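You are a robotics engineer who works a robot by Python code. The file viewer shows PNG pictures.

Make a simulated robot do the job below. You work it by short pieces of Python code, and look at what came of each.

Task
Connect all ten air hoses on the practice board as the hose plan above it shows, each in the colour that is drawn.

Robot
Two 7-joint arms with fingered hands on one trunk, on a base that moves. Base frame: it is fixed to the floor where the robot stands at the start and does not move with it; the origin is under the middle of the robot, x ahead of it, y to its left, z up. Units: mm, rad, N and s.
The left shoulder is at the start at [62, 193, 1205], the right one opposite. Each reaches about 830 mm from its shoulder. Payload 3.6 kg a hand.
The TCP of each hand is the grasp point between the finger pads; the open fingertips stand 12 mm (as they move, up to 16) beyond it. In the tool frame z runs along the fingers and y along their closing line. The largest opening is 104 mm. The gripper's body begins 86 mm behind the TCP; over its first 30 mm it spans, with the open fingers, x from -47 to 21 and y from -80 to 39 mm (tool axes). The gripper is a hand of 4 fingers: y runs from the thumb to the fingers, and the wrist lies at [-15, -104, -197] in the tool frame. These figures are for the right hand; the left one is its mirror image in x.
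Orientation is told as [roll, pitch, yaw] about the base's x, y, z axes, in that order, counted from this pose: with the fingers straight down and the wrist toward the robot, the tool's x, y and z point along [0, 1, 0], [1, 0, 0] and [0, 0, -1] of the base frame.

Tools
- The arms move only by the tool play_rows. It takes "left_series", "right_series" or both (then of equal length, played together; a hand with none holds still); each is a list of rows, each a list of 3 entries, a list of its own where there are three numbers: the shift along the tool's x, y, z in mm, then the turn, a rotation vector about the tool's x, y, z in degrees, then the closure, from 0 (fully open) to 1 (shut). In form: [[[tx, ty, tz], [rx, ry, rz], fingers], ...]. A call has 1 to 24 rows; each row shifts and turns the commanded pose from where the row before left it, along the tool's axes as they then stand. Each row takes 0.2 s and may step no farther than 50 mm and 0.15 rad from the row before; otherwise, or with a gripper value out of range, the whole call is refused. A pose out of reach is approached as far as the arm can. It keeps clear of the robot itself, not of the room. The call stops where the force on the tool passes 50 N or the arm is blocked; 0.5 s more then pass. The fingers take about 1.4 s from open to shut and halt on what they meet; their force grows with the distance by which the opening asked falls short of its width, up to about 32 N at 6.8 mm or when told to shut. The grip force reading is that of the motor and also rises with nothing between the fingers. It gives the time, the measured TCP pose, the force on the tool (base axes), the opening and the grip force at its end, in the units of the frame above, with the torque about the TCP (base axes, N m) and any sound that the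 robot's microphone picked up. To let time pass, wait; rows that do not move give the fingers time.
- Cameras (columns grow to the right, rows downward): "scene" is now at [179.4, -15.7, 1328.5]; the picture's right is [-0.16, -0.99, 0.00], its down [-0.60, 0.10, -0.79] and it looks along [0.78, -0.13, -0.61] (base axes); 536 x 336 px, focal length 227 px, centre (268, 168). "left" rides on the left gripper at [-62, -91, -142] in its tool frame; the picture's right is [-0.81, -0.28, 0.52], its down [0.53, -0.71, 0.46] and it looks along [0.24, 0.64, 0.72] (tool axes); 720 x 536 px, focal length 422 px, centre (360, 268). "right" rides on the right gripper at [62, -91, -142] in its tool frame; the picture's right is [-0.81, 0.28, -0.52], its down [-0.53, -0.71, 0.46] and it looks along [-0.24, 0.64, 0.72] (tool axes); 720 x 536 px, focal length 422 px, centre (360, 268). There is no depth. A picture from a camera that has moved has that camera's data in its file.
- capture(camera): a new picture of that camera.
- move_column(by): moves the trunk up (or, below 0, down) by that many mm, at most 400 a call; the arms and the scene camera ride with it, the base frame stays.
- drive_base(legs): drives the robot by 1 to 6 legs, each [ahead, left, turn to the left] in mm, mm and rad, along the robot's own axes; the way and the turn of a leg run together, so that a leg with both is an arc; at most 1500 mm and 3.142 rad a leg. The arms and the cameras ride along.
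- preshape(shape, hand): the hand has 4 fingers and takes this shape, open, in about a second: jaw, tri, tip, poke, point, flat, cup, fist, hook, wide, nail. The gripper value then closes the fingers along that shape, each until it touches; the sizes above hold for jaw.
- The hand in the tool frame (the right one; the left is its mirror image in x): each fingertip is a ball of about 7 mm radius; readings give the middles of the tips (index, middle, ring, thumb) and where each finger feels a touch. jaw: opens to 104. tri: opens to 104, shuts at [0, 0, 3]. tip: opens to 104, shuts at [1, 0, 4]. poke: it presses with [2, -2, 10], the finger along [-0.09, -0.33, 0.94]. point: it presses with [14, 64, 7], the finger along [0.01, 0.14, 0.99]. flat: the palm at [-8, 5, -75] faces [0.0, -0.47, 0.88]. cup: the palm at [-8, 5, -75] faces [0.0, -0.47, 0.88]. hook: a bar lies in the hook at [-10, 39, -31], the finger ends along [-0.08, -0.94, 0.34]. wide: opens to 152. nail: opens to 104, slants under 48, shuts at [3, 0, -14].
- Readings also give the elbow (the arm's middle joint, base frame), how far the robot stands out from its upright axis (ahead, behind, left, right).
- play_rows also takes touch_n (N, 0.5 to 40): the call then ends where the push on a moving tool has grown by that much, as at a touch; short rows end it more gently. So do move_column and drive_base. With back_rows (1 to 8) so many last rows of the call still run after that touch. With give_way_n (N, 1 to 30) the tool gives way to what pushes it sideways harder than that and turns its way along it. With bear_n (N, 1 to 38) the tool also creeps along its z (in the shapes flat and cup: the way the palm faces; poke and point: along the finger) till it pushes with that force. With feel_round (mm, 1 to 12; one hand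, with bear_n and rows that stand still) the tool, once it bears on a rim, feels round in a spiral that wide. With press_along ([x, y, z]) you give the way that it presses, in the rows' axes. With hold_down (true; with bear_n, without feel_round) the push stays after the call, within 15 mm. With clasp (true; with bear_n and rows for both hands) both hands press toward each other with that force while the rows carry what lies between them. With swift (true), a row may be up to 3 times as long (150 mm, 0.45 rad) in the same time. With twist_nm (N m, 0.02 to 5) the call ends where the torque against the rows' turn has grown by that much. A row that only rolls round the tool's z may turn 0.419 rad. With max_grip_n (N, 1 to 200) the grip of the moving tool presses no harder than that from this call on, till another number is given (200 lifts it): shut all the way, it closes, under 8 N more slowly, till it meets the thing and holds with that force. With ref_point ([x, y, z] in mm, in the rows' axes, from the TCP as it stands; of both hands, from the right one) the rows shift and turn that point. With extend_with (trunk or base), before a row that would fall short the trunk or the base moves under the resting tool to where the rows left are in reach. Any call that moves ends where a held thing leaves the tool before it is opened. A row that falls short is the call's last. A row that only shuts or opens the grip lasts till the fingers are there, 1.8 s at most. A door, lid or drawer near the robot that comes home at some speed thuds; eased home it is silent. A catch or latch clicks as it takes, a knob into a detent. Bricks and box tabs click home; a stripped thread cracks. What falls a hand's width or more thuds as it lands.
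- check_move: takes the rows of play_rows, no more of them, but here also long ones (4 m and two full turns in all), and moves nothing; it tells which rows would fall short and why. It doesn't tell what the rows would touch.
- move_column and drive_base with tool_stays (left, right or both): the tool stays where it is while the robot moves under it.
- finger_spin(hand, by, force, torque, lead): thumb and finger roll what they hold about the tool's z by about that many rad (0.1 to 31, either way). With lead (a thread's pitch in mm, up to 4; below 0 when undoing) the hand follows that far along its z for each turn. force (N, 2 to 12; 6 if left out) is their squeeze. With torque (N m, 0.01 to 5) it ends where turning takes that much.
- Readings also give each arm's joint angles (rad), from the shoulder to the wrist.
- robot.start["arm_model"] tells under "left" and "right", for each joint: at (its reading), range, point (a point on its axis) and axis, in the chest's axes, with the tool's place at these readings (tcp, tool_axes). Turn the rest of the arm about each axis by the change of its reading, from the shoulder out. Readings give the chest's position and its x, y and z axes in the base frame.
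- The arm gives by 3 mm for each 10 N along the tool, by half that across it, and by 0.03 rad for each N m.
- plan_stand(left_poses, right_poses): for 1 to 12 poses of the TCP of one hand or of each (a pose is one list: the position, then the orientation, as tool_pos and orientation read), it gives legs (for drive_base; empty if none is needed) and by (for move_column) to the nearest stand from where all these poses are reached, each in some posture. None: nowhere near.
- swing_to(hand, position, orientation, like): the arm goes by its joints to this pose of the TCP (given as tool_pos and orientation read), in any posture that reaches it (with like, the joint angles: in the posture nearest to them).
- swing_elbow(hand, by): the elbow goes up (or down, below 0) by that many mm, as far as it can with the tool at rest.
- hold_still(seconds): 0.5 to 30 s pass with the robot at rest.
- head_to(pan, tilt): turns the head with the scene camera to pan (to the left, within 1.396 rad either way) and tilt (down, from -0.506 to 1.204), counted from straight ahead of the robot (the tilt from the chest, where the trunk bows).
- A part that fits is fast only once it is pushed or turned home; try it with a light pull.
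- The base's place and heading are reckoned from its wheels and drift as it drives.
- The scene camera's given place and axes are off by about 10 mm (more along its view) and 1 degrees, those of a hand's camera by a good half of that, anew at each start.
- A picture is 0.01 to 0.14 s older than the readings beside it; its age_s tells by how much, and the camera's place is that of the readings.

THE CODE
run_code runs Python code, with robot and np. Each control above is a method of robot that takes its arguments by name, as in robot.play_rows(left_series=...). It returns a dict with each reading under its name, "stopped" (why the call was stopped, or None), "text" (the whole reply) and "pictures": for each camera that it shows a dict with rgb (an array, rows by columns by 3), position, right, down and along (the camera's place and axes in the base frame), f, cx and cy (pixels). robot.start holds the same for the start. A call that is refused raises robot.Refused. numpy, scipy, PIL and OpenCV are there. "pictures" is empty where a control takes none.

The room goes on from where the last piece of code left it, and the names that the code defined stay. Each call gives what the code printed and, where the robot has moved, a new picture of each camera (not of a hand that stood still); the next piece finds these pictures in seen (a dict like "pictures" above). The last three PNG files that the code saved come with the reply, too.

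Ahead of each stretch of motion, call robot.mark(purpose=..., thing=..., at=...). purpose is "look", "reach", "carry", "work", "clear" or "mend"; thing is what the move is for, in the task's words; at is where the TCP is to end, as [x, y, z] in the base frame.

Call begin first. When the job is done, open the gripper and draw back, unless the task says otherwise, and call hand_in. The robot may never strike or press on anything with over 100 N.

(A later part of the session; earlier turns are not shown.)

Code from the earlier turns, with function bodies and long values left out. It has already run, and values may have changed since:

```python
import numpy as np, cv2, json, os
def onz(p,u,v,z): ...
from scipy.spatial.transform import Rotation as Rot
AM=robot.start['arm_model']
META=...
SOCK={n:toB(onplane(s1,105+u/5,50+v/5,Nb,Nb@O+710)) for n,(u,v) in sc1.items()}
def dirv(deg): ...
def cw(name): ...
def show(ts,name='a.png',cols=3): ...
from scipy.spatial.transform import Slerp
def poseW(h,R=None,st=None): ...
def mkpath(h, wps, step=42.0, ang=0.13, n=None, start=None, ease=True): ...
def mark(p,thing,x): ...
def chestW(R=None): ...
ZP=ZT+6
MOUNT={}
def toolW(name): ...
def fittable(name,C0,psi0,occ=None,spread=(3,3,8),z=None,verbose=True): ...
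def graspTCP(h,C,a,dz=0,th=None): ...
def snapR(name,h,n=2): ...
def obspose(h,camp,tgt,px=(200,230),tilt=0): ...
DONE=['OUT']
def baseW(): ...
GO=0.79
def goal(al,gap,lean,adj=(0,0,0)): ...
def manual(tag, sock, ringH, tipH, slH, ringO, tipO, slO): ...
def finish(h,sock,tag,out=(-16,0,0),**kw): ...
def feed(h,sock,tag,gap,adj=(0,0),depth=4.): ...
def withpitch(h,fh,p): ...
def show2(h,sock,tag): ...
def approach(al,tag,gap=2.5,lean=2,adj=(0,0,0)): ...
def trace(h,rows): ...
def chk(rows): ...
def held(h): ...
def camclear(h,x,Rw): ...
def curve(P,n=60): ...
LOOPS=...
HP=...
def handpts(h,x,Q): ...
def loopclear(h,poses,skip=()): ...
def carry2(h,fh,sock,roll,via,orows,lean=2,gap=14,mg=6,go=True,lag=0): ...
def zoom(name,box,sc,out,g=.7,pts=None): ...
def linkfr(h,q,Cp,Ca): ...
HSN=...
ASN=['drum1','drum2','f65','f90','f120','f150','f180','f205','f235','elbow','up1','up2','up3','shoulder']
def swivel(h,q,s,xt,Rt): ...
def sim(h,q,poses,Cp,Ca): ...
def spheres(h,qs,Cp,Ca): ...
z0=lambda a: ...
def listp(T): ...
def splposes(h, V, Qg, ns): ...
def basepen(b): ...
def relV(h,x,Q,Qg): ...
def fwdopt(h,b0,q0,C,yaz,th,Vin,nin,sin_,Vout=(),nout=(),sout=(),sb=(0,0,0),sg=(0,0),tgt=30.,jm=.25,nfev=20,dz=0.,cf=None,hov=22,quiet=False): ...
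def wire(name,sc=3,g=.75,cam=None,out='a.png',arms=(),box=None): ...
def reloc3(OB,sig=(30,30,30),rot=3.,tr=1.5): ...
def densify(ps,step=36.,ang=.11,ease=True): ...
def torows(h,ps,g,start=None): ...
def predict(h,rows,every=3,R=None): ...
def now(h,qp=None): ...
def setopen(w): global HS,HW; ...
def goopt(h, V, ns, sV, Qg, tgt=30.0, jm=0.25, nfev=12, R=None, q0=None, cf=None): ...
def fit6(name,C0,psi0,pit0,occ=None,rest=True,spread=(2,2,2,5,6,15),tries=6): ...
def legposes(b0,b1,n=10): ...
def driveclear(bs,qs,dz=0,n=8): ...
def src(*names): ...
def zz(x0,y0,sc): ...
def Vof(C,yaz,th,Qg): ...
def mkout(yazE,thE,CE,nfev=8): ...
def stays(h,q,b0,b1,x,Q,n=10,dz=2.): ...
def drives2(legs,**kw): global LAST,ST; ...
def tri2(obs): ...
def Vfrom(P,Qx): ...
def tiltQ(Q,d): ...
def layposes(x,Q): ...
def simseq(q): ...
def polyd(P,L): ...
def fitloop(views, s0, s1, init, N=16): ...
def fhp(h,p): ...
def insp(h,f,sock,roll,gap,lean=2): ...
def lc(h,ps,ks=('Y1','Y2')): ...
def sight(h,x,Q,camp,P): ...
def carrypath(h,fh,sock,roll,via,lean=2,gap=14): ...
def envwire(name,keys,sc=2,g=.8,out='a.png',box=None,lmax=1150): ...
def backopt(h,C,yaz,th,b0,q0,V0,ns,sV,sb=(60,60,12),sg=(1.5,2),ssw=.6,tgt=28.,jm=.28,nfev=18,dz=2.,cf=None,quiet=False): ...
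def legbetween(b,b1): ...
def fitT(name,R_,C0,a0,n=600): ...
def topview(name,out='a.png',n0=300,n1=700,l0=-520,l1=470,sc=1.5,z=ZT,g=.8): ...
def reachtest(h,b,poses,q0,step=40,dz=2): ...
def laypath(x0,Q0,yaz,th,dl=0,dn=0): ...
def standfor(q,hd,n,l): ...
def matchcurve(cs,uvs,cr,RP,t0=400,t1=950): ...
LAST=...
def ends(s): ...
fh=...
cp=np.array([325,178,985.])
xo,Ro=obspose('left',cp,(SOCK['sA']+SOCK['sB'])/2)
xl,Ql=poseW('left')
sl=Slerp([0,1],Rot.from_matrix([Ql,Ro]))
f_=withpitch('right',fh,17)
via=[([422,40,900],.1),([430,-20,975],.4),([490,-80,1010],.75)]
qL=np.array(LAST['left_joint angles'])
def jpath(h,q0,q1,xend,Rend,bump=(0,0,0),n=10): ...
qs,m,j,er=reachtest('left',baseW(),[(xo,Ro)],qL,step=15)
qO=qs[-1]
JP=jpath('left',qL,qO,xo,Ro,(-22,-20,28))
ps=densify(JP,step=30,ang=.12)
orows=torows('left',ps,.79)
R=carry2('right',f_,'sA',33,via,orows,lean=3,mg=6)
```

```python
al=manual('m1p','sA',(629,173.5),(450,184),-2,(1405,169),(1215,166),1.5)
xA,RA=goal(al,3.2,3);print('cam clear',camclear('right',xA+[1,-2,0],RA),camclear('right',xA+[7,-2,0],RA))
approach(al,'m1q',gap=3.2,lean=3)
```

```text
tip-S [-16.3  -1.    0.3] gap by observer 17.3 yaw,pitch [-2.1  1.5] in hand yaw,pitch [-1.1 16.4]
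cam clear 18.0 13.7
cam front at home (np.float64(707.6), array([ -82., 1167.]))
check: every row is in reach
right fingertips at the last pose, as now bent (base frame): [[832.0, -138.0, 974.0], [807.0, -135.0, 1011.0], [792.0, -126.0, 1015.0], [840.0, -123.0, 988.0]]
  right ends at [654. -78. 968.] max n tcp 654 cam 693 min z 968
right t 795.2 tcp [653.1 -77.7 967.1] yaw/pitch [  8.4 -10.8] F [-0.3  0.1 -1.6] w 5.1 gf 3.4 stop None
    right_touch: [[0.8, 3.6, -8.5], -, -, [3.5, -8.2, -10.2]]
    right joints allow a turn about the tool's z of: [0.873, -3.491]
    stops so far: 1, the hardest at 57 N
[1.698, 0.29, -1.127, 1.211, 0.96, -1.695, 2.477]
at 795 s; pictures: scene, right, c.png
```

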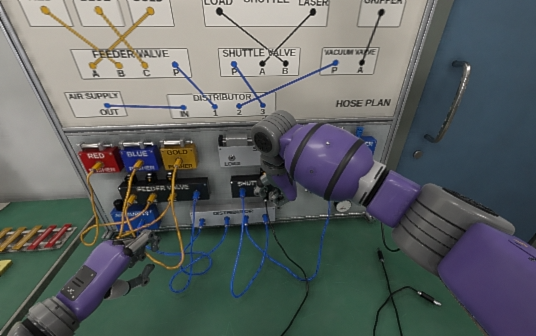

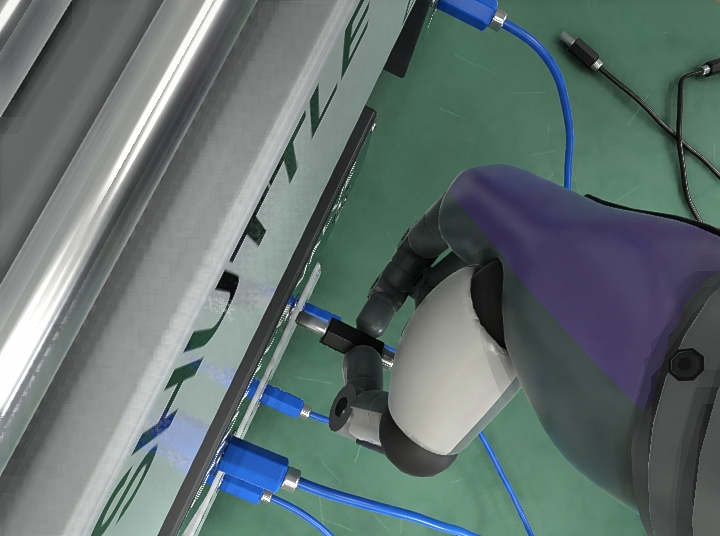

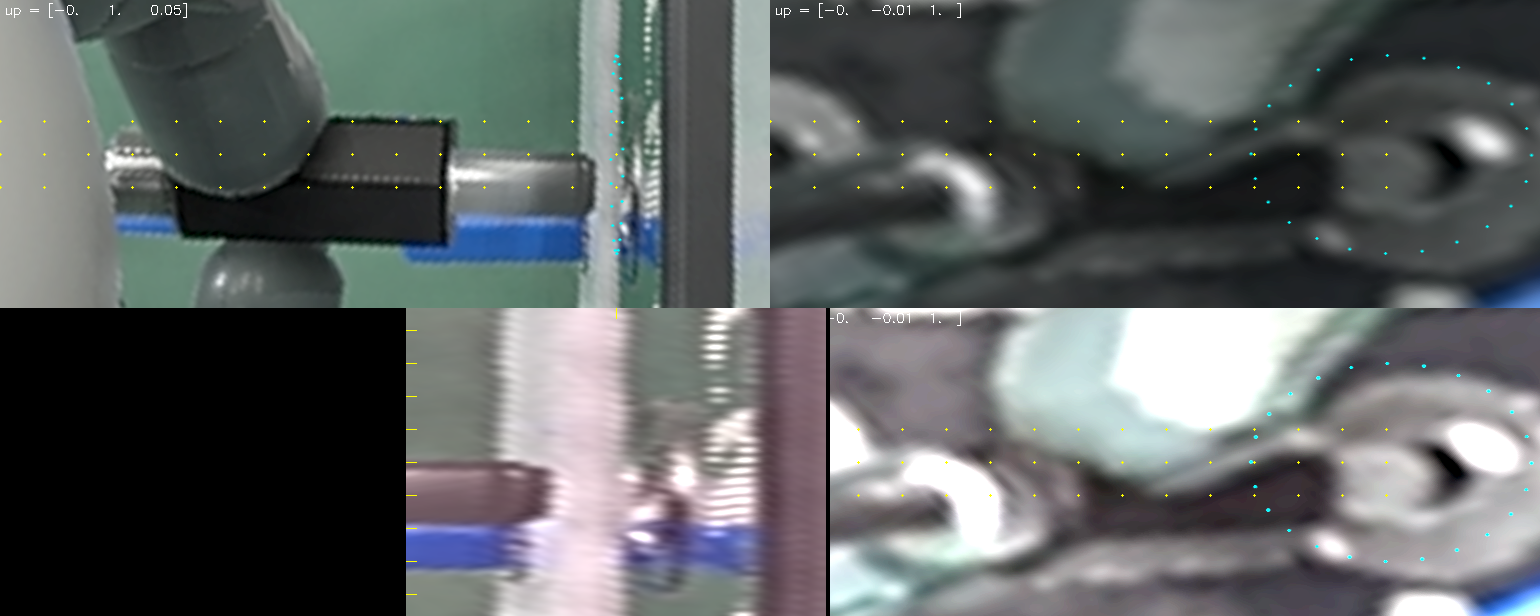

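```python
ims=feed('right','sA','m1r',3.3,(-.2,.5))
```

```text
right t 796.9 tcp [659.5 -78.9 967.7] yaw/pitch [  8.4 -10.8] F [-1.2 -0.2  0. ] w 5.3 gf 2.9 stop None
    right_touch: [[1.0, 2.9, -9.2], -, -, [1.6, -7.4, -10.1]]
    right joints allow a turn about the tool's z of: [0.698, -3.491]
    stops so far: 1, the hardest at 57 N
  tips W [659.3 -93.6 974.4] [658.3 -76.7 987.4] tool [3.0, 8.7, -13.3] [2.9, -12.6, -15.1] M [ 0.01 -0.   -0.01]
at 797 s; pictures: scene, right, a.png
```

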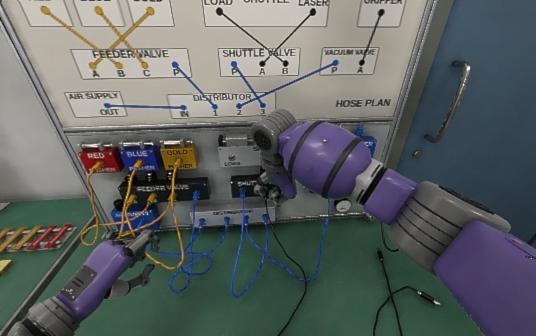

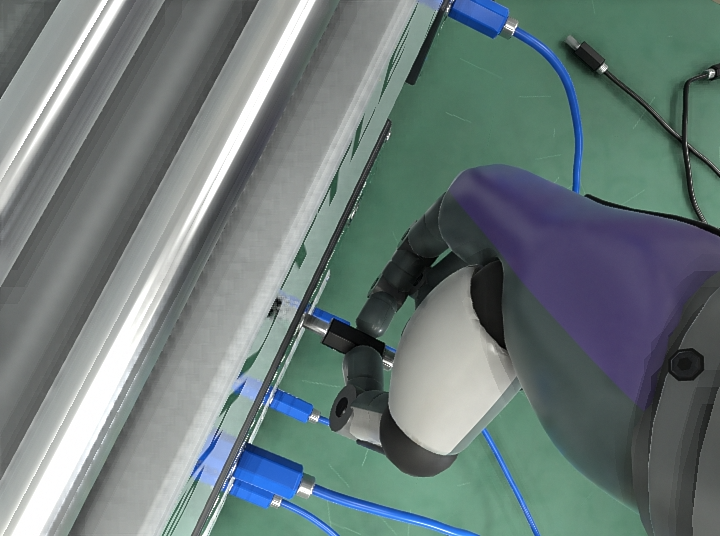

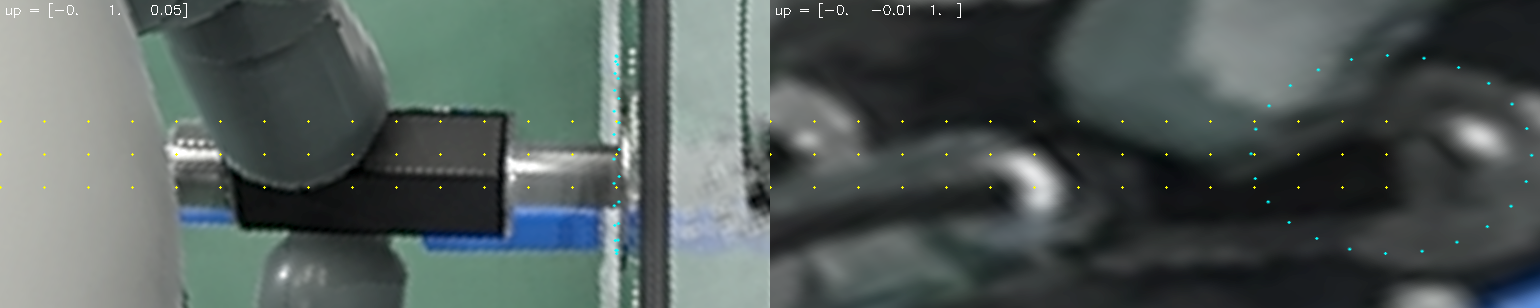

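```python
w=finish('right','sA','m1s',out=(-30,0,0),lat=(-.35,.75),lean=4,d=19,tn=20);print(w is not None,DONE)
```

```text
right t 800.7 tcp [673.7 -77.7 970.1] yaw/pitch [ 6.3 -7.6] F [-17.3  -0.4  -0.5] w 3.7 gf 26.5 stop None
    right_touch: [[0.8, 3.5, -8.6], -, -, [0.8, -6.7, -10.2]]
    right joints allow a turn about the tool's z of: [0.698, -3.316]
    heard: snap
    stops so far: 1, the hardest at 57 N
  tips W [672.4 -92.1 975.5] [668.6 -75.4 988.5] tool [2.5, 9.1, -12.2] [-0.2, -12.1, -14.9] M [ 0.01 -0.13 -0.1 ]
right t 801.9 tcp [671.  -77.6 968.6] yaw/pitch [ 6.2 -7.4] F [ 8.1  1.7 -2. ] w 2.7 gf 26.1 stop None
    right_touch: [[4.1, 4.5, -8.1], -, -, [2.9, -7.3, -9.0]]
    right joints allow a turn about the tool's z of: [0.873, -3.491]
    stops so far: 1, the hardest at 57 N
  hand moved [-2.7  0.1 -1.5]
True ['OUT', 'fB', 'RED', 'IN', 'vA', 'GRIP', 'vP', 'fP', 'd1', 'd2', 'fC', 'sP', 'BLUE', 'd3', 'fA', 'GOLD', 'sA']
at 803 s; pictures: scene, right, a.png
```

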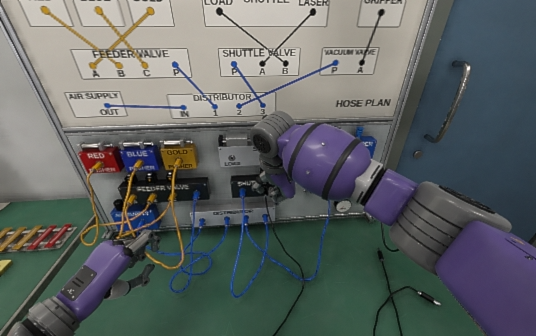

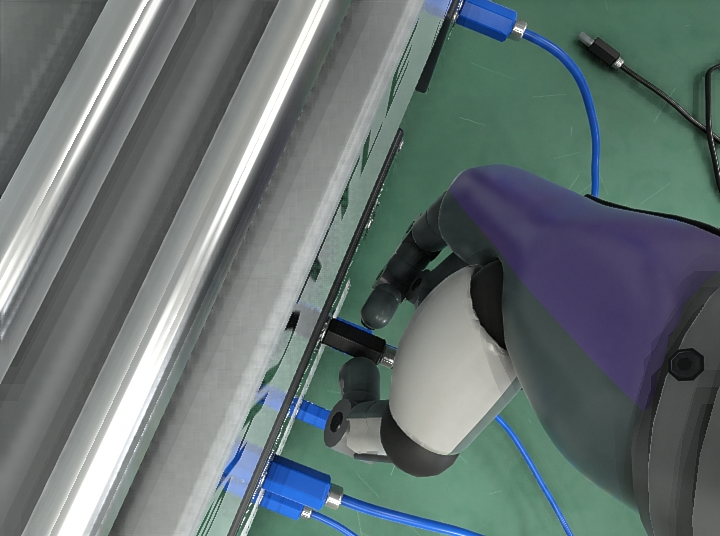

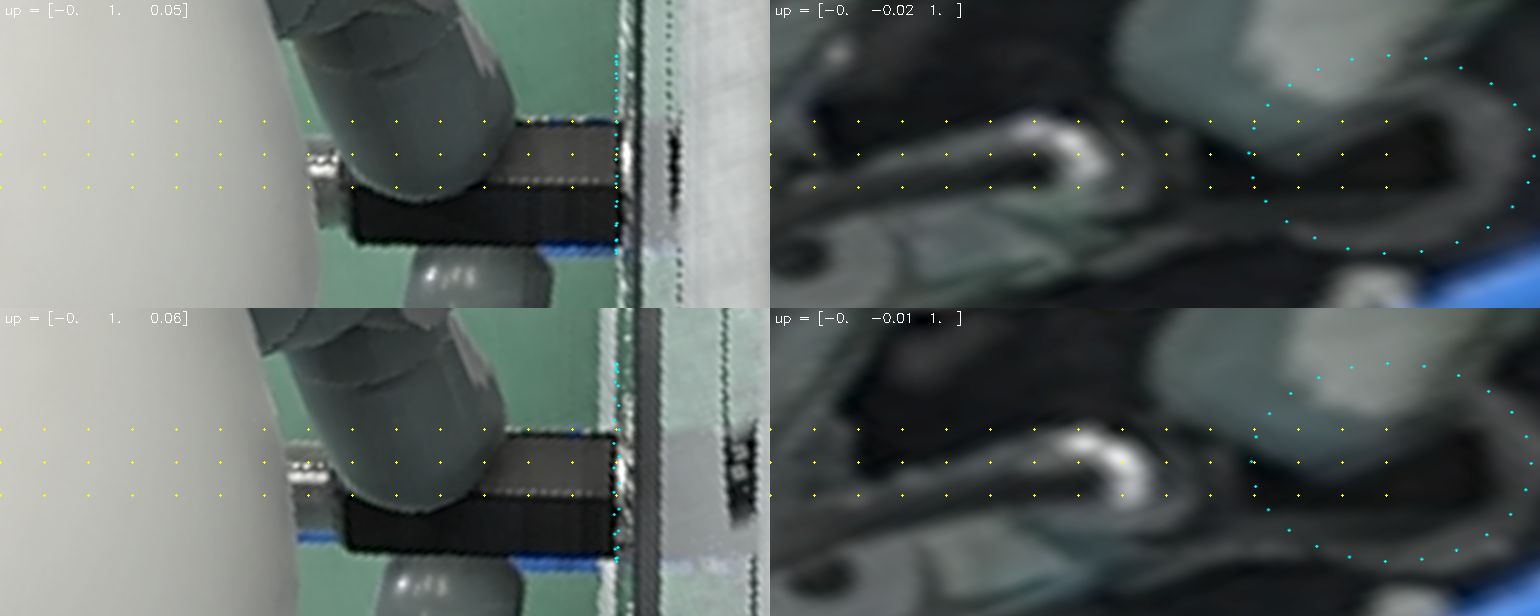

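```python
snapR('m2s','scene',4);zoom('k15r',(130,320,330,520),5,'a.png',g=.7);zoom('m2s',(300,120,460,336),6,'b.png',g=.8)
cr=cw('m1ph');fP1=fittable('m1ph',onz(cr,565,46,ZP),-15,spread=(3,3,8));fP2=fittable('m1ph',onz(cr,697,58,ZP),-125,spread=(3,3,8));show([fP1['img'],fP2['img']],'c.png')
```

```text
m1ph plug [ 561.7 -385.4  826.8] psi -16.7 spin 2 score [-345, -344, -344, -344, -344]
m1ph plug [ 446.1 -430.1  826.8] psi -138.3 spin -18 score [-356, -334, -334, -334, -324]
at 803 s; pictures: a.png, b.png, c.png
```

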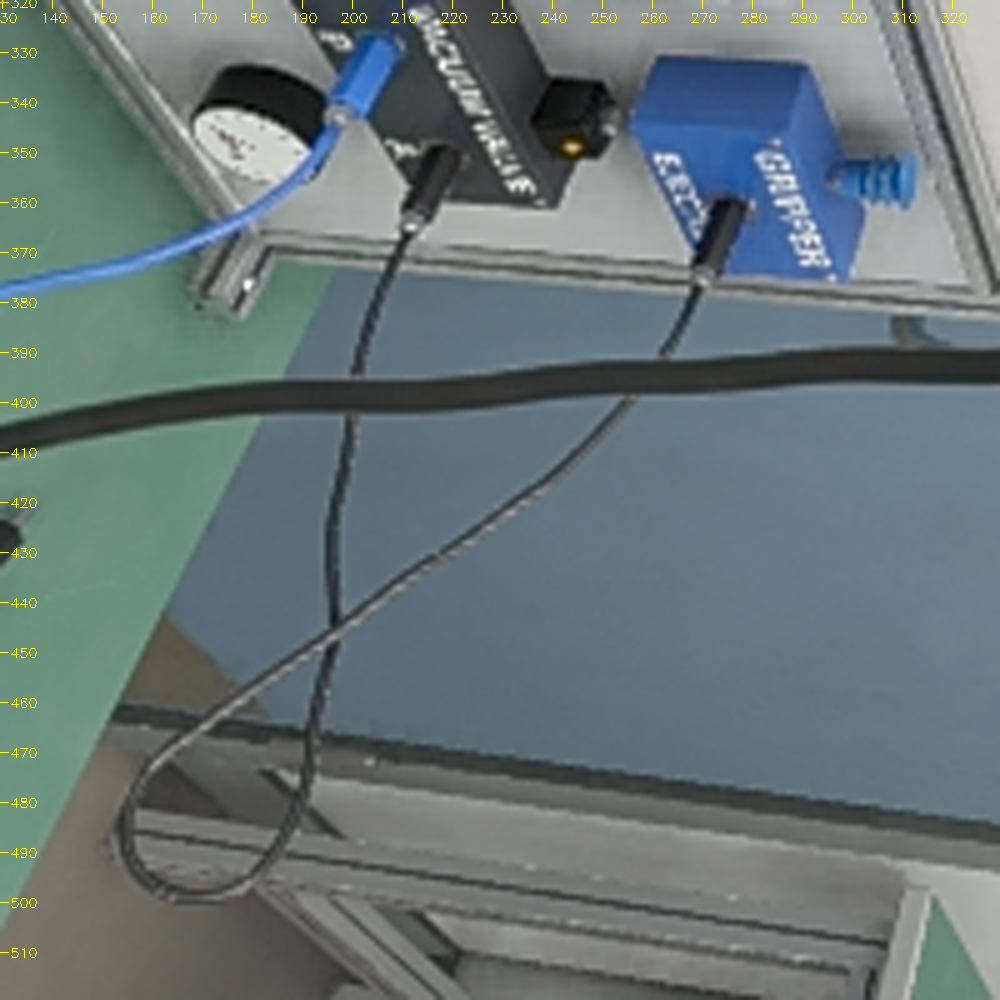

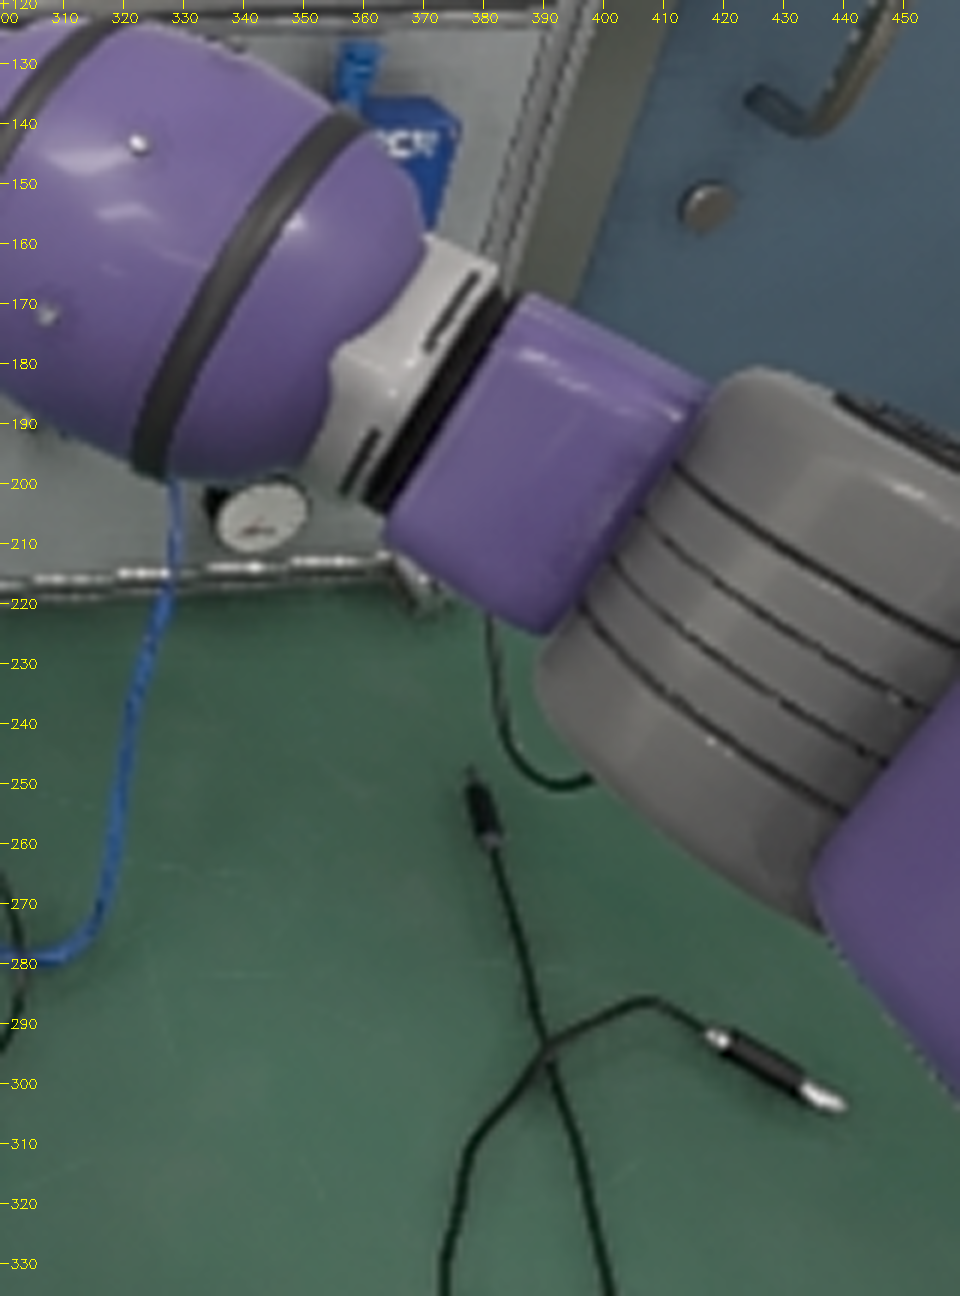

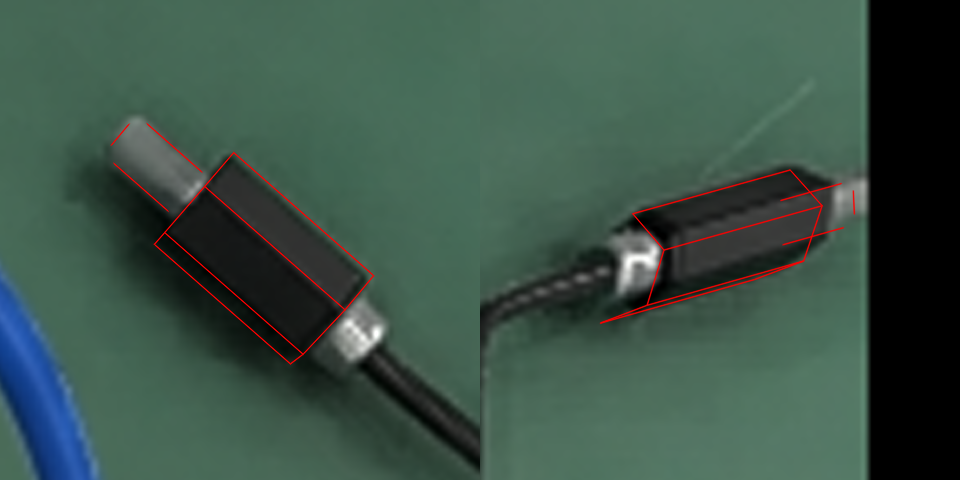

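```python
zoom('k21s',(330,135,430,265),8,'a.png',g=.7);zoom('k15s',(455,150,535,245),10,'b.png',g=.7);zoom('k21r',(600,100,720,440),3,'c.png')
```

```text
at 803 s; pictures: a.png, b.png, c.png
```

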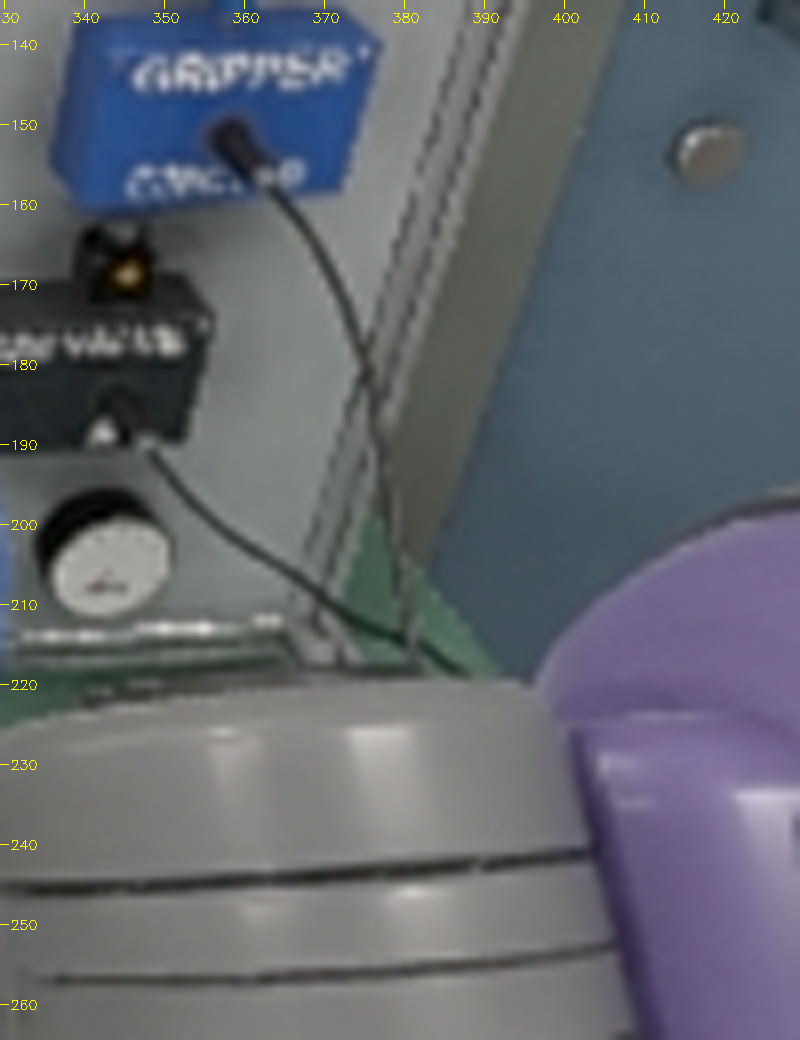

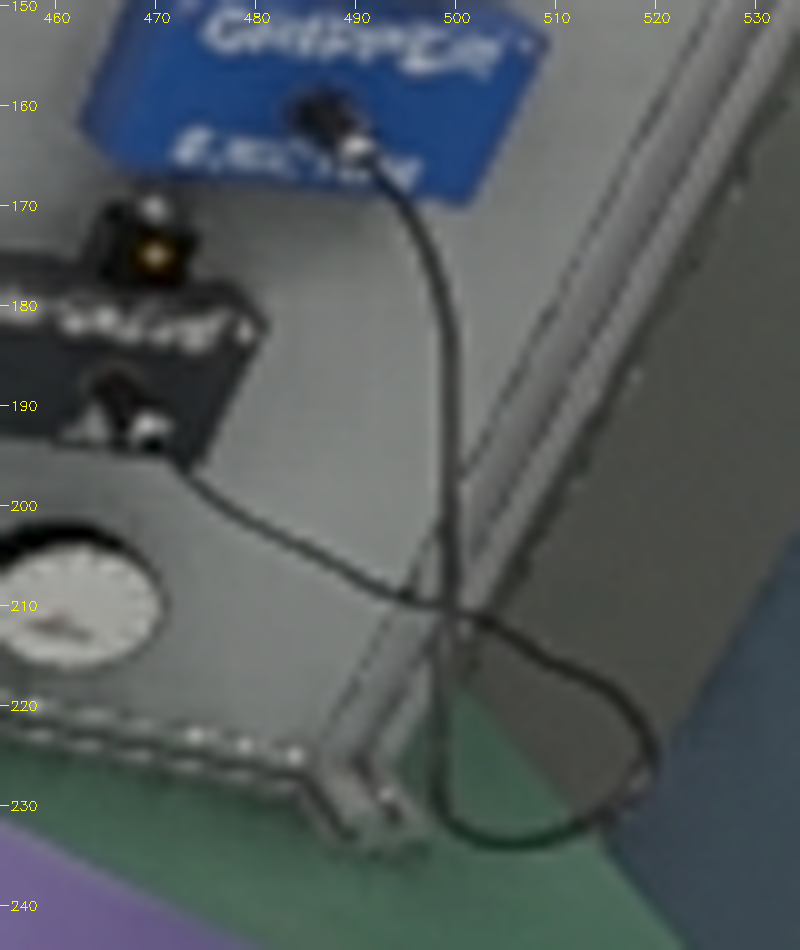

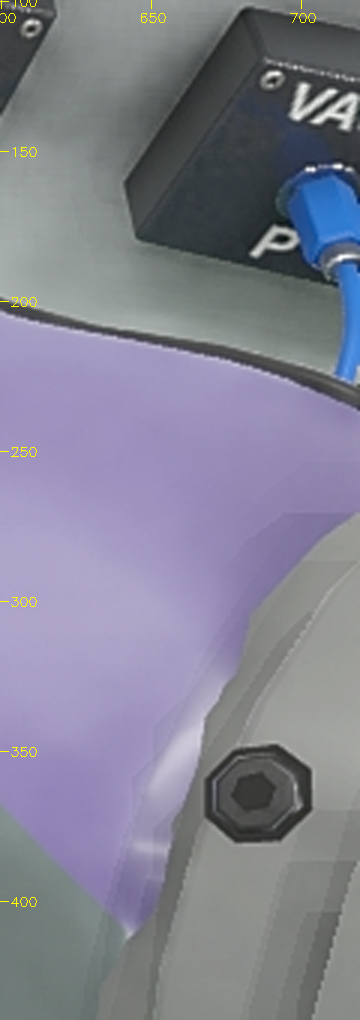

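```python
a=zz(130,320,5);b=zz(455,150,10)
Lr=[a(*p) for p in [(720,230),(700,285),(650,375),(560,470),(440,555),(335,635),(230,705),(150,765),(125,830),(160,890),(225,895),(280,850),(315,750),(333,640),(335,520),(355,390),(385,290),(410,230),(428,185)]]
Ls=[b(*p) for p in [(335,125),(365,155),(415,220),(448,320),(452,480),(447,600),(440,730),(445,810),(510,845),(595,820),(655,760),(610,690),(520,640),(450,607),(370,585),(270,535),(190,480),(150,435),(130,410)]]
init=curve([SOCK['GRIP'],[600,-321,1070],[510,-310,1000],[480,-320,960],[490,-350,990],[580,-325,985],SOCK['vA']])
LOOPS['K1']=fitloop([('k15r',Lr),('k15s',Ls)],'GRIP','vA',init);print(LOOPS['K1'][::5].round(0))
print(LOOPS['B3'][::5].round(0))
setopen(22)
for hh in('right','left'):
  for psi in (-45,-30,-17,0,10):
    xg,Rg=graspTCP(hh,fP1['C'],dirv(psi),0);print(hh,psi,{k:v[0] for k,v in loopclear(hh,[(xg,Rg),(xg+[0,0,25],Rg)]).items() if v[0]<60},'wrist',(xg+Rg@[-15 if hh=='right' else 15,-104,-197]).round(0),'cam',(xg+Rg@MOUNT[hh][1]).round(0))
```

```text
cost 34 len 490.0
[[ 686. -321. 1081.]
 [ 642. -324. 1075.]
 [ 600. -325. 1060.]
 [ 563. -320. 1036.]
 [ 528. -315. 1009.]
 [ 492. -308.  983.]
 [ 454. -311.  986.]
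 [ 478. -327. 1011.]
 [ 521. -318. 1004.]
 [ 563. -308.  991.]
 [ 606. -303.  981.]
 [ 650. -301.  979.]]
[[ 686.  -26.  883.]
 [ 643.  -27.  882.]
 [ 603.  -43.  875.]
 [ 570.  -69.  866.]
 [ 542. -101.  858.]
 [ 516. -135.  852.]
 [ 499. -170.  853.]
 [ 520. -194.  881.]
 [ 549. -204.  914.]
 [ 578. -217.  944.]
 [ 612. -230.  966.]
 [ 652. -241.  980.]]
right -45 {'B3': -3, 'K1': -15} wrist [ 559. -237.  982.] cam [ 616. -312.  969.]
right -30 {'B3': 26, 'K1': -4} wrist [ 520. -243.  982.] cam [ 595. -301.  969.]
right -17 {'B3': 44, 'K1': -22} wrist [ 489. -256.  982.] cam [ 575. -295.  969.]
right 0 {'K1': -35} wrist [ 454. -282.  982.] cam [ 548. -295.  969.]
right 10 {'K1': -29} wrist [ 438. -303.  982.] cam [ 533. -299.  969.]
left -45 {'K1': 15} wrist [ 413. -382.  982.] cam [ 489. -439.  969.]
left -30 {'K1': 43} wrist [ 417. -421.  982.] cam [ 505. -457.  969.]
left -17 {'K1': 57} wrist [ 429. -453.  982.] cam [ 522. -468.  969.]
left 0 {} wrist [ 454. -488.  982.] cam [ 548. -475.  969.]
left 10 {} wrist [ 474. -505.  982.] cam [ 564. -476.  969.]
at 803 s; pictures: none, as the robot has not moved
```

```python
def plugclear(h,x,Q,sock,ext=60):
    X=handpts(h,x,Q);t=np.arange(0,ext,2.);seg=SOCK[sock]-np.outer(t,[1,0,0]);rr=np.where(t<25,6.8,np.where(t<30,4.2,2.));d=(np.linalg.norm(X[:,None]-seg[None],axis=2)-HP[:,3:4]-rr[None]).min(1);i=d.argmin();return round(float(d[i]),1),(HSN[i] if i<len(HSN) else i)
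print(len(HP),len(HSN));print(np.c_[HP[:9]].round(0))
for roll in (-10,0,10,15,20,25,35,45,55):
    s_=''
    for p in (6,12):
        x1,R1=insp('left',fhp('left',p),'sB',roll,-12,5);s_+='  pitch %d: sA %s cam %s'%(p,min(plugclear('left',x1-[d,0,0],R1,'sA',100) for d in(0,15,30)),camclear('left',x1,R1))
    print(roll,s_,{k:v[0] for k,v in loopclear('left',[(x1,R1),(x1-[40,0,0],R1)]).items() if v[0]<40})
for k,s,nb in(('b7sh','d3','d2'),('b4sh','d1','IN'),('y2sh','fC','fP')):
    hh=META[k][0];xw,Rw=toolW(k);print(k,hh,'roll',np.degrees(np.arcsin(-Rw[2,1])).round(),plugclear(hh,xw,Rw,nb))
```

```text
21 23
[[ -3.  19. -14.   8.]
 [ -5.  35. -22.   9.]
 [ -5.  47. -37.  10.]
 [ 12.  45. -42.  10.]
 [ 30.  45. -45.  10.]
 [  9.   5. -45.  10.]
 [ 25.   0. -52.  10.]
 [ -5.  38. -62.  10.]
 [ 30.  38. -65.  10.]]
-10   pitch 6: sA (7.5, 'idip') cam 15.0  pitch 12: sA (7.7, 'idip') cam 2.6 {}
0   pitch 6: sA (1.3, 'idip') cam 15.4  pitch 12: sA (1.5, 'idip') cam 9.1 {}
10   pitch 6: sA (-4.6, 'rpip') cam 17.3  pitch 12: sA (-3.2, 'idip') cam 4.3 {}
15   pitch 6: sA (-8.9, 'rpip') cam 20.3  pitch 12: sA (-4.5, 'rpip') cam 10.4 {}
20   pitch 6: sA (-10.6, 'rpip') cam 23.5  pitch 12: sA (-8.7, 'rpip') cam 14.0 {}
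25   pitch 6: sA (-11.7, 'ipip') cam 26.3  pitch 12: sA (-11.1, 'ipip') cam 15.9 {}
35   pitch 6: sA (-7.7, 'ipip') cam 28.1  pitch 12: sA (-8.1, 'ipip') cam 16.7 {}
45   pitch 6: sA (-6.9, 'rkn') cam 23.5  pitch 12: sA (-5.9, 'rkn') cam 13.3 {'B4': 34}
55   pitch 6: sA (-4.6, 'back2') cam 14.9  pitch 12: sA (-2.1, 'ikn') cam 8.4 {'B4': 22}
b7sh left roll 10.0 (-2.4, 'rpip')
b4sh left roll 20.0 (-2.0, 'ipip')
y2sh right roll 14.0 (-2.6, 'ipip')
at 803 s; pictures: none, as the robot has not moved
```

```python
def armloops(h,qs,Cp,Ca,skip=()):
    X,r=spheres(h,qs,Cp,Ca);nm=HSN+ASN;out={}
    for k,C in LOOPS.items():
        if k in skip: continue
        d=np.linalg.norm(X[:,:,None]-curve(C,120)[None,None],axis=3).min(2)-r[None]-2;i,j=np.unravel_index(d.argmin(),d.shape)
        if d.min()<45: out[k]=(round(float(d.min())),int(i),nm[j])
    return out
Cp,Ca=chestW();qR=np.array(LAST['right_joint angles']);rgq=np.array(AM['right']['range'])
for psi in (-17,-25,-32):
    xg,Rg=graspTCP('right',fP1['C'],dirv(psi),0);qs,m,j,er=reachtest('right',baseW(),[(xg+[-100,60,100],Rg),(xg,Rg)],qR,step=15)
    for s in (-.6,-.3,0,.3,.6,.9):
        q,e=swivel('right',qs[-1],s,Ca.T@(xg-Cp),Ca.T@Rg);print(psi,s,q.round(2),'margin',np.minimum(q-rgq[:,0],rgq[:,1]-q).min().round(2),'elb',linkfr('right',q,Cp,Ca)[2][3].round(0),armloops('right',[q],Cp,Ca))
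```

```text
-17 -0.6 [ 1.69  0.79 -1.87  1.53  0.71 -1.56  3.04] margin -0.04 elb [ 302. -419. 1130.] {'B3': (40, 0, 'cam'), 'K1': (-24, 0, 'f90')}
-17 -0.3 [ 1.55  0.81 -1.66  1.53  0.6  -1.62  2.96] margin 0.04 elb [ 288. -423. 1105.] {'B3': (40, 0, 'cam'), 'K1': (-27, 0, 'f90')}
-17 0 [ 1.41  0.81 -1.44  1.53  0.49 -1.68  2.87] margin 0.13 elb [ 275. -422. 1081.] {'B3': (40, 0, 'cam'), 'K1': (-28, 0, 'f90')}
-17 0.3 [ 1.27  0.78 -1.23  1.53  0.38 -1.72  2.77] margin 0.23 elb [ 262. -418. 1057.] {'B3': (40, 0, 'cam'), 'K1': (-26, 0, 'f90')}
-17 0.6 [ 1.14  0.74 -1.03  1.53  0.25 -1.76  2.66] margin 0.25 elb [ 249. -409. 1032.] {'B3': (40, 0, 'cam'), 'K1': (-22, 0, 'f90')}
-17 0.9 [ 1.03  0.67 -0.83  1.53  0.11 -1.78  2.54] margin 0.23 elb [ 237. -395. 1008.] {'B3': (40, 0, 'cam'), 'K1': (-17, 0, 'f65')}
-25 -0.6 [ 1.69  0.73 -1.85  1.44  0.79 -1.62  3.11] margin -0.11 elb [ 313. -404. 1126.] {'B3': (36, 0, 'cam'), 'K1': (-26, 0, 'f90')}
-25 -0.3 [ 1.56  0.75 -1.64  1.44  0.67 -1.69  3.03] margin -0.03 elb [ 300. -408. 1101.] {'B3': (36, 0, 'cam'), 'K1': (-32, 0, 'f90')}
-25 0 [ 1.42  0.74 -1.43  1.44  0.54 -1.75  2.94] margin 0.06 elb [ 287. -407. 1077.] {'B3': (36, 0, 'cam'), 'K1': (-36, 0, 'f90')}
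-25 0.3 [ 1.29  0.72 -1.22  1.44  0.41 -1.8   2.84] margin 0.16 elb [ 275. -402. 1053.] {'B3': (36, 0, 'cam'), 'K1': (-36, 0, 'f90')}
-25 0.6 [ 1.17  0.67 -1.02  1.44  0.27 -1.84  2.74] margin 0.17 elb [ 263. -393. 1030.] {'B3': (36, 0, 'cam'), 'K1': (-33, 0, 'f90')}
-25 0.9 [ 1.07  0.61 -0.83  1.44  0.11 -1.86  2.62] margin 0.15 elb [ 252. -378. 1007.] {'B3': (36, 0, 'cam'), 'K1': (-27, 0, 'f90')}
-32 -0.6 [ 1.68  0.68 -1.83  1.35  0.86 -1.66  3.16] margin -0.16 elb [ 321. -391. 1122.] {'B3': (29, 0, 'drum1'), 'K1': (-26, 0, 'f120')}
-32 -0.3 [ 1.56  0.69 -1.62  1.35  0.73 -1.74  3.08] margin -0.08 elb [ 309. -394. 1098.] {'B3': (29, 0, 'cable'), 'K1': (-33, 0, 'f120')}
-32 0 [ 1.43  0.69 -1.41  1.35  0.59 -1.8   3.  ] margin 0.0 elb [ 297. -393. 1075.] {'B3': (29, 0, 'cable'), 'K1': (-38, 0, 'f120')}
-32 0.3 [ 1.31  0.66 -1.21  1.35  0.44 -1.85  2.91] margin 0.1 elb [ 286. -388. 1051.] {'B3': (28, 0, 'drum2'), 'K1': (-39, 0, 'f120')}
-32 0.6 [ 1.2   0.62 -1.01  1.35  0.28 -1.89  2.8 ] margin 0.11 elb [ 275. -378. 1029.] {'B3': (27, 0, 'drum2'), 'K1': (-35, 0, 'f120')}
-32 0.9 [ 1.11  0.56 -0.82  1.35  0.12 -1.91  2.69] margin 0.09 elb [ 265. -364. 1007.] {'B3': (25, 0, 'drum2'), 'K1': (-31, 0, 'f90')}
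at 803 s; pictures: none, as the robot has not moved
```

```python
mark('look','free plugs of the black hoses',poseW('right')[0])
LAST=robot.head_to(pan=-0.1,tilt=0.85);snapR('m2s2','scene',4);topview('m2s2',n0=290,n1=690,l0=-520,l1=250,sc=2)
```

```text
at 804 s; pictures: scene, right, a.png
```

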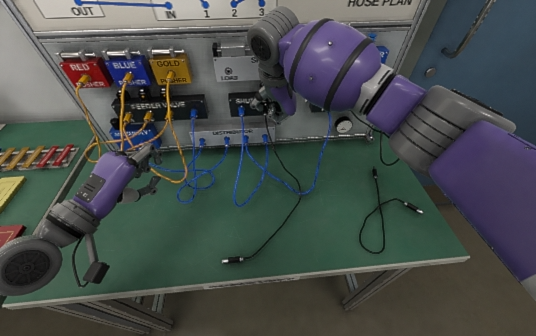

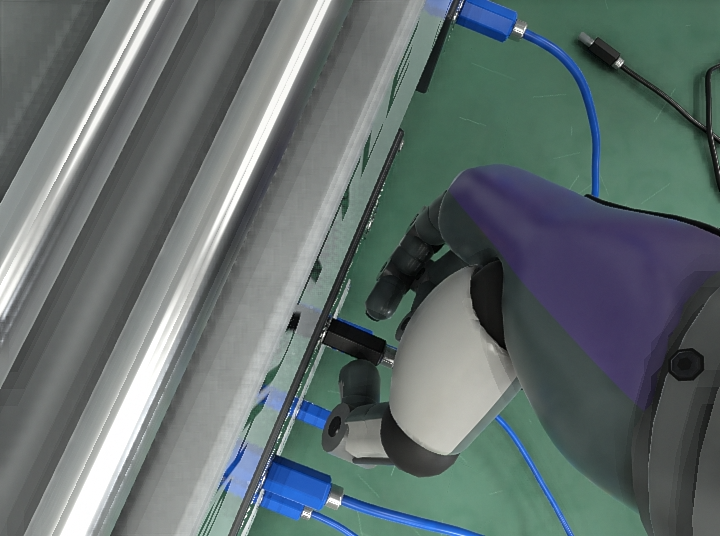

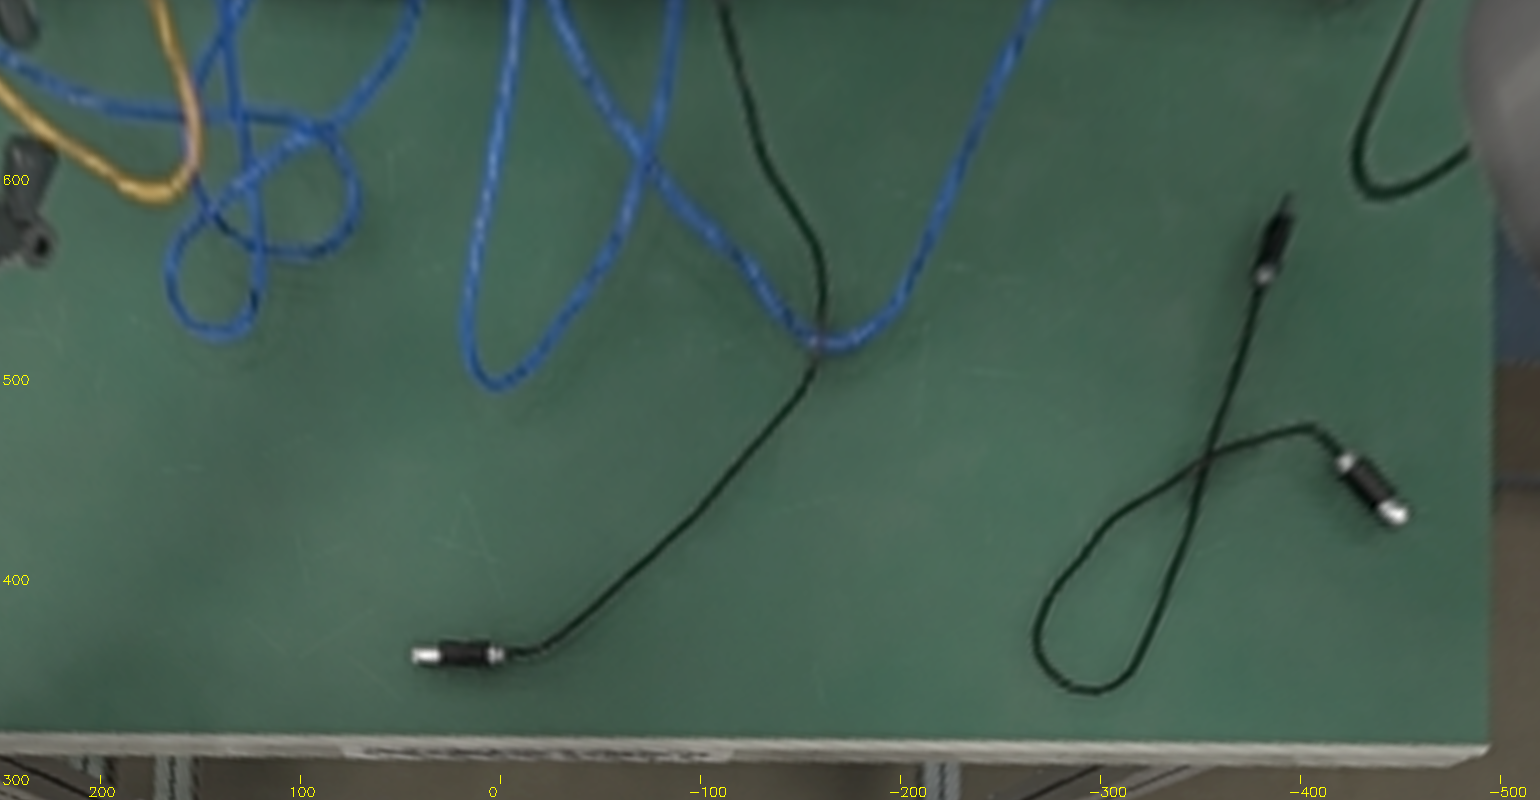

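```python
LOOPS['K3']=curve([SOCK['sA'],[640,-83,978],[590,-95,955],[540,-125,910],[490,-150,865],[430,-95,826],[365,-20,824]])
xg,Rg=graspTCP('right',fP1['C'],dirv(-18),9);x,Q=poseW('right');sl=Slerp([0,1],Rot.from_matrix([w[1],Rg]));print(w[0],xg)
wp=[w,([570,-110,1025],sl(.15).as_matrix(),GO),([470,-175,1005],sl(.55).as_matrix(),GO),([450,-250,910],sl(.9).as_matrix(),GO),([505,-312,858],Rg,GO),([555,-362,844],Rg,GO),(xg,Rg,GO)]
rows=mkpath('right',wp,step=28,ang=.1);ps=trace('right',rows);qs,er=sim('right',qR,ps,Cp,Ca);print(len(rows),er)
for i in range(0,len(qs)): print(i,ps[i][0].round(0),qs[i].round(2),armloops('right',qs[i:i+1],Cp,Ca))
print(chk({'right':rows[:24]}))
```

```text
[648.   -93.67 993.46] [ 559.91 -385.85  823.86]
22 2.2443090905271195
0 [664. -84. 979.] [ 1.71  0.31 -1.14  1.23  0.94 -1.67  2.52] {'B4': (41, 0, 'tip_j'), 'K3': (13, 0, 'ttip')}
1 [645. -95. 995.] [ 1.71  0.37 -1.12  1.36  0.96 -1.73  2.57] {'K3': (30, 0, 'ttip')}
2 [ 622. -100. 1009.] [ 1.71  0.41 -1.11  1.49  0.97 -1.82  2.65] {'K3': (43, 0, 'itip')}
3 [ 596. -104. 1020.] [ 1.71  0.45 -1.11  1.62  0.99 -1.9   2.73] {}
4 [ 571. -110. 1025.] [ 1.7   0.48 -1.1   1.74  1.   -1.97  2.81] {}
5 [ 546. -120. 1024.] [ 1.69  0.51 -1.11  1.85  1.   -2.06  2.9 ] {}
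6 [ 518. -134. 1020.] [ 1.67  0.54 -1.12  1.97  1.01 -2.14  3.  ] {}
7 [ 494. -150. 1015.] [ 1.64  0.57 -1.14  2.07  1.02 -2.21  3.08] {}
8 [ 475. -167. 1009.] [ 1.62  0.6  -1.16  2.14  1.01 -2.27  3.14] {}
9 [ 467. -183. 1000.] [ 1.6   0.63 -1.18  2.18  0.99 -2.3   3.18] {}
10 [ 460. -199.  982.] [ 1.57  0.66 -1.23  2.19  0.93 -2.3   3.2 ] {}
11 [ 455. -215.  957.] [ 1.53  0.7  -1.29  2.2   0.86 -2.28  3.21] {'K1': (39, 0, 'ipip')}
12 [ 451. -232.  932.] [ 1.49  0.72 -1.35  2.18  0.79 -2.25  3.22] {'K1': (33, 0, 'ipip')}
13 [ 450. -249.  911.] [ 1.47  0.74 -1.41  2.15  0.72 -2.23  3.23] {'K1': (38, 0, 'ikn')}
14 [ 456. -266.  894.] [ 1.45  0.77 -1.44  2.1   0.68 -2.17  3.21] {'K1': (30, 0, 'back1')}
15 [ 473. -283.  878.] [ 1.45  0.79 -1.46  2.02  0.63 -2.1   3.16] {'K1': (17, 0, 'back1')}
16 [ 493. -300.  864.] [ 1.46  0.79 -1.48  1.92  0.6  -2.02  3.11] {'K1': (17, 0, 'palm')}
17 [ 511. -318.  856.] [ 1.47  0.79 -1.49  1.83  0.58 -1.96  3.06] {'K1': (4, 0, 'palm')}
18 [ 534. -336.  851.] [ 1.48  0.79 -1.49  1.73  0.58 -1.88  3.  ] {'K1': (0, 0, 'palm2')}
19 [ 552. -356.  847.] [ 1.49  0.79 -1.49  1.64  0.57 -1.8   2.94] {'B3': (44, 0, 'cam'), 'K1': (-8, 0, 'palm2')}
20 [ 559. -375.  834.] [ 1.48  0.81 -1.5   1.58  0.56 -1.73  2.91] {'B3': (42, 0, 'cam'), 'K1': (-18, 0, 'f90')}
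21 [ 560. -386.  824.] [ 1.47  0.81 -1.51  1.54  0.55 -1.69  2.9 ] {'B3': (43, 0, 'cam'), 'K1': (-25, 0, 'f90')}
check: right hand would fall short: row 7, 8, 9, 10, 11, 13 (row 7: joint 6, 7 at its end (1 is at the shoulder); short by 15.0 mm and 0.035 rad; another posture of the arm reaches the last pose; with extend_with the robot looks for a place from which the rows are in reach)
right fingertips at the last pose, as now bent (base frame): [[578.0, -345.0, 837.0], [579.0, -310.0, 861.0], [569.0, -294.0, 861.0], [606.0, -319.0, 838.0]]
  right ends at [ 560. -386.  824.] max n tcp 664 cam 691 min z 824
right hand would fall short: row 7, 8, 9, 10, 11, 13 (row 7: joint 6, 7 at its end (1 is at the shoulder); short by 15.0 mm and 0.035 rad; another posture of the arm reaches the last pose; with extend_with the robot looks for a place from which the rows are in reach)
right fingertips at the last pose, as now bent (base frame): [[578.0, -345.0, 837.0], [579.0, -310.0, 861.0], [569.0, -294.0, 861.0], [606.0, -319.0, 838.0]]
at 804 s; pictures: scene
```

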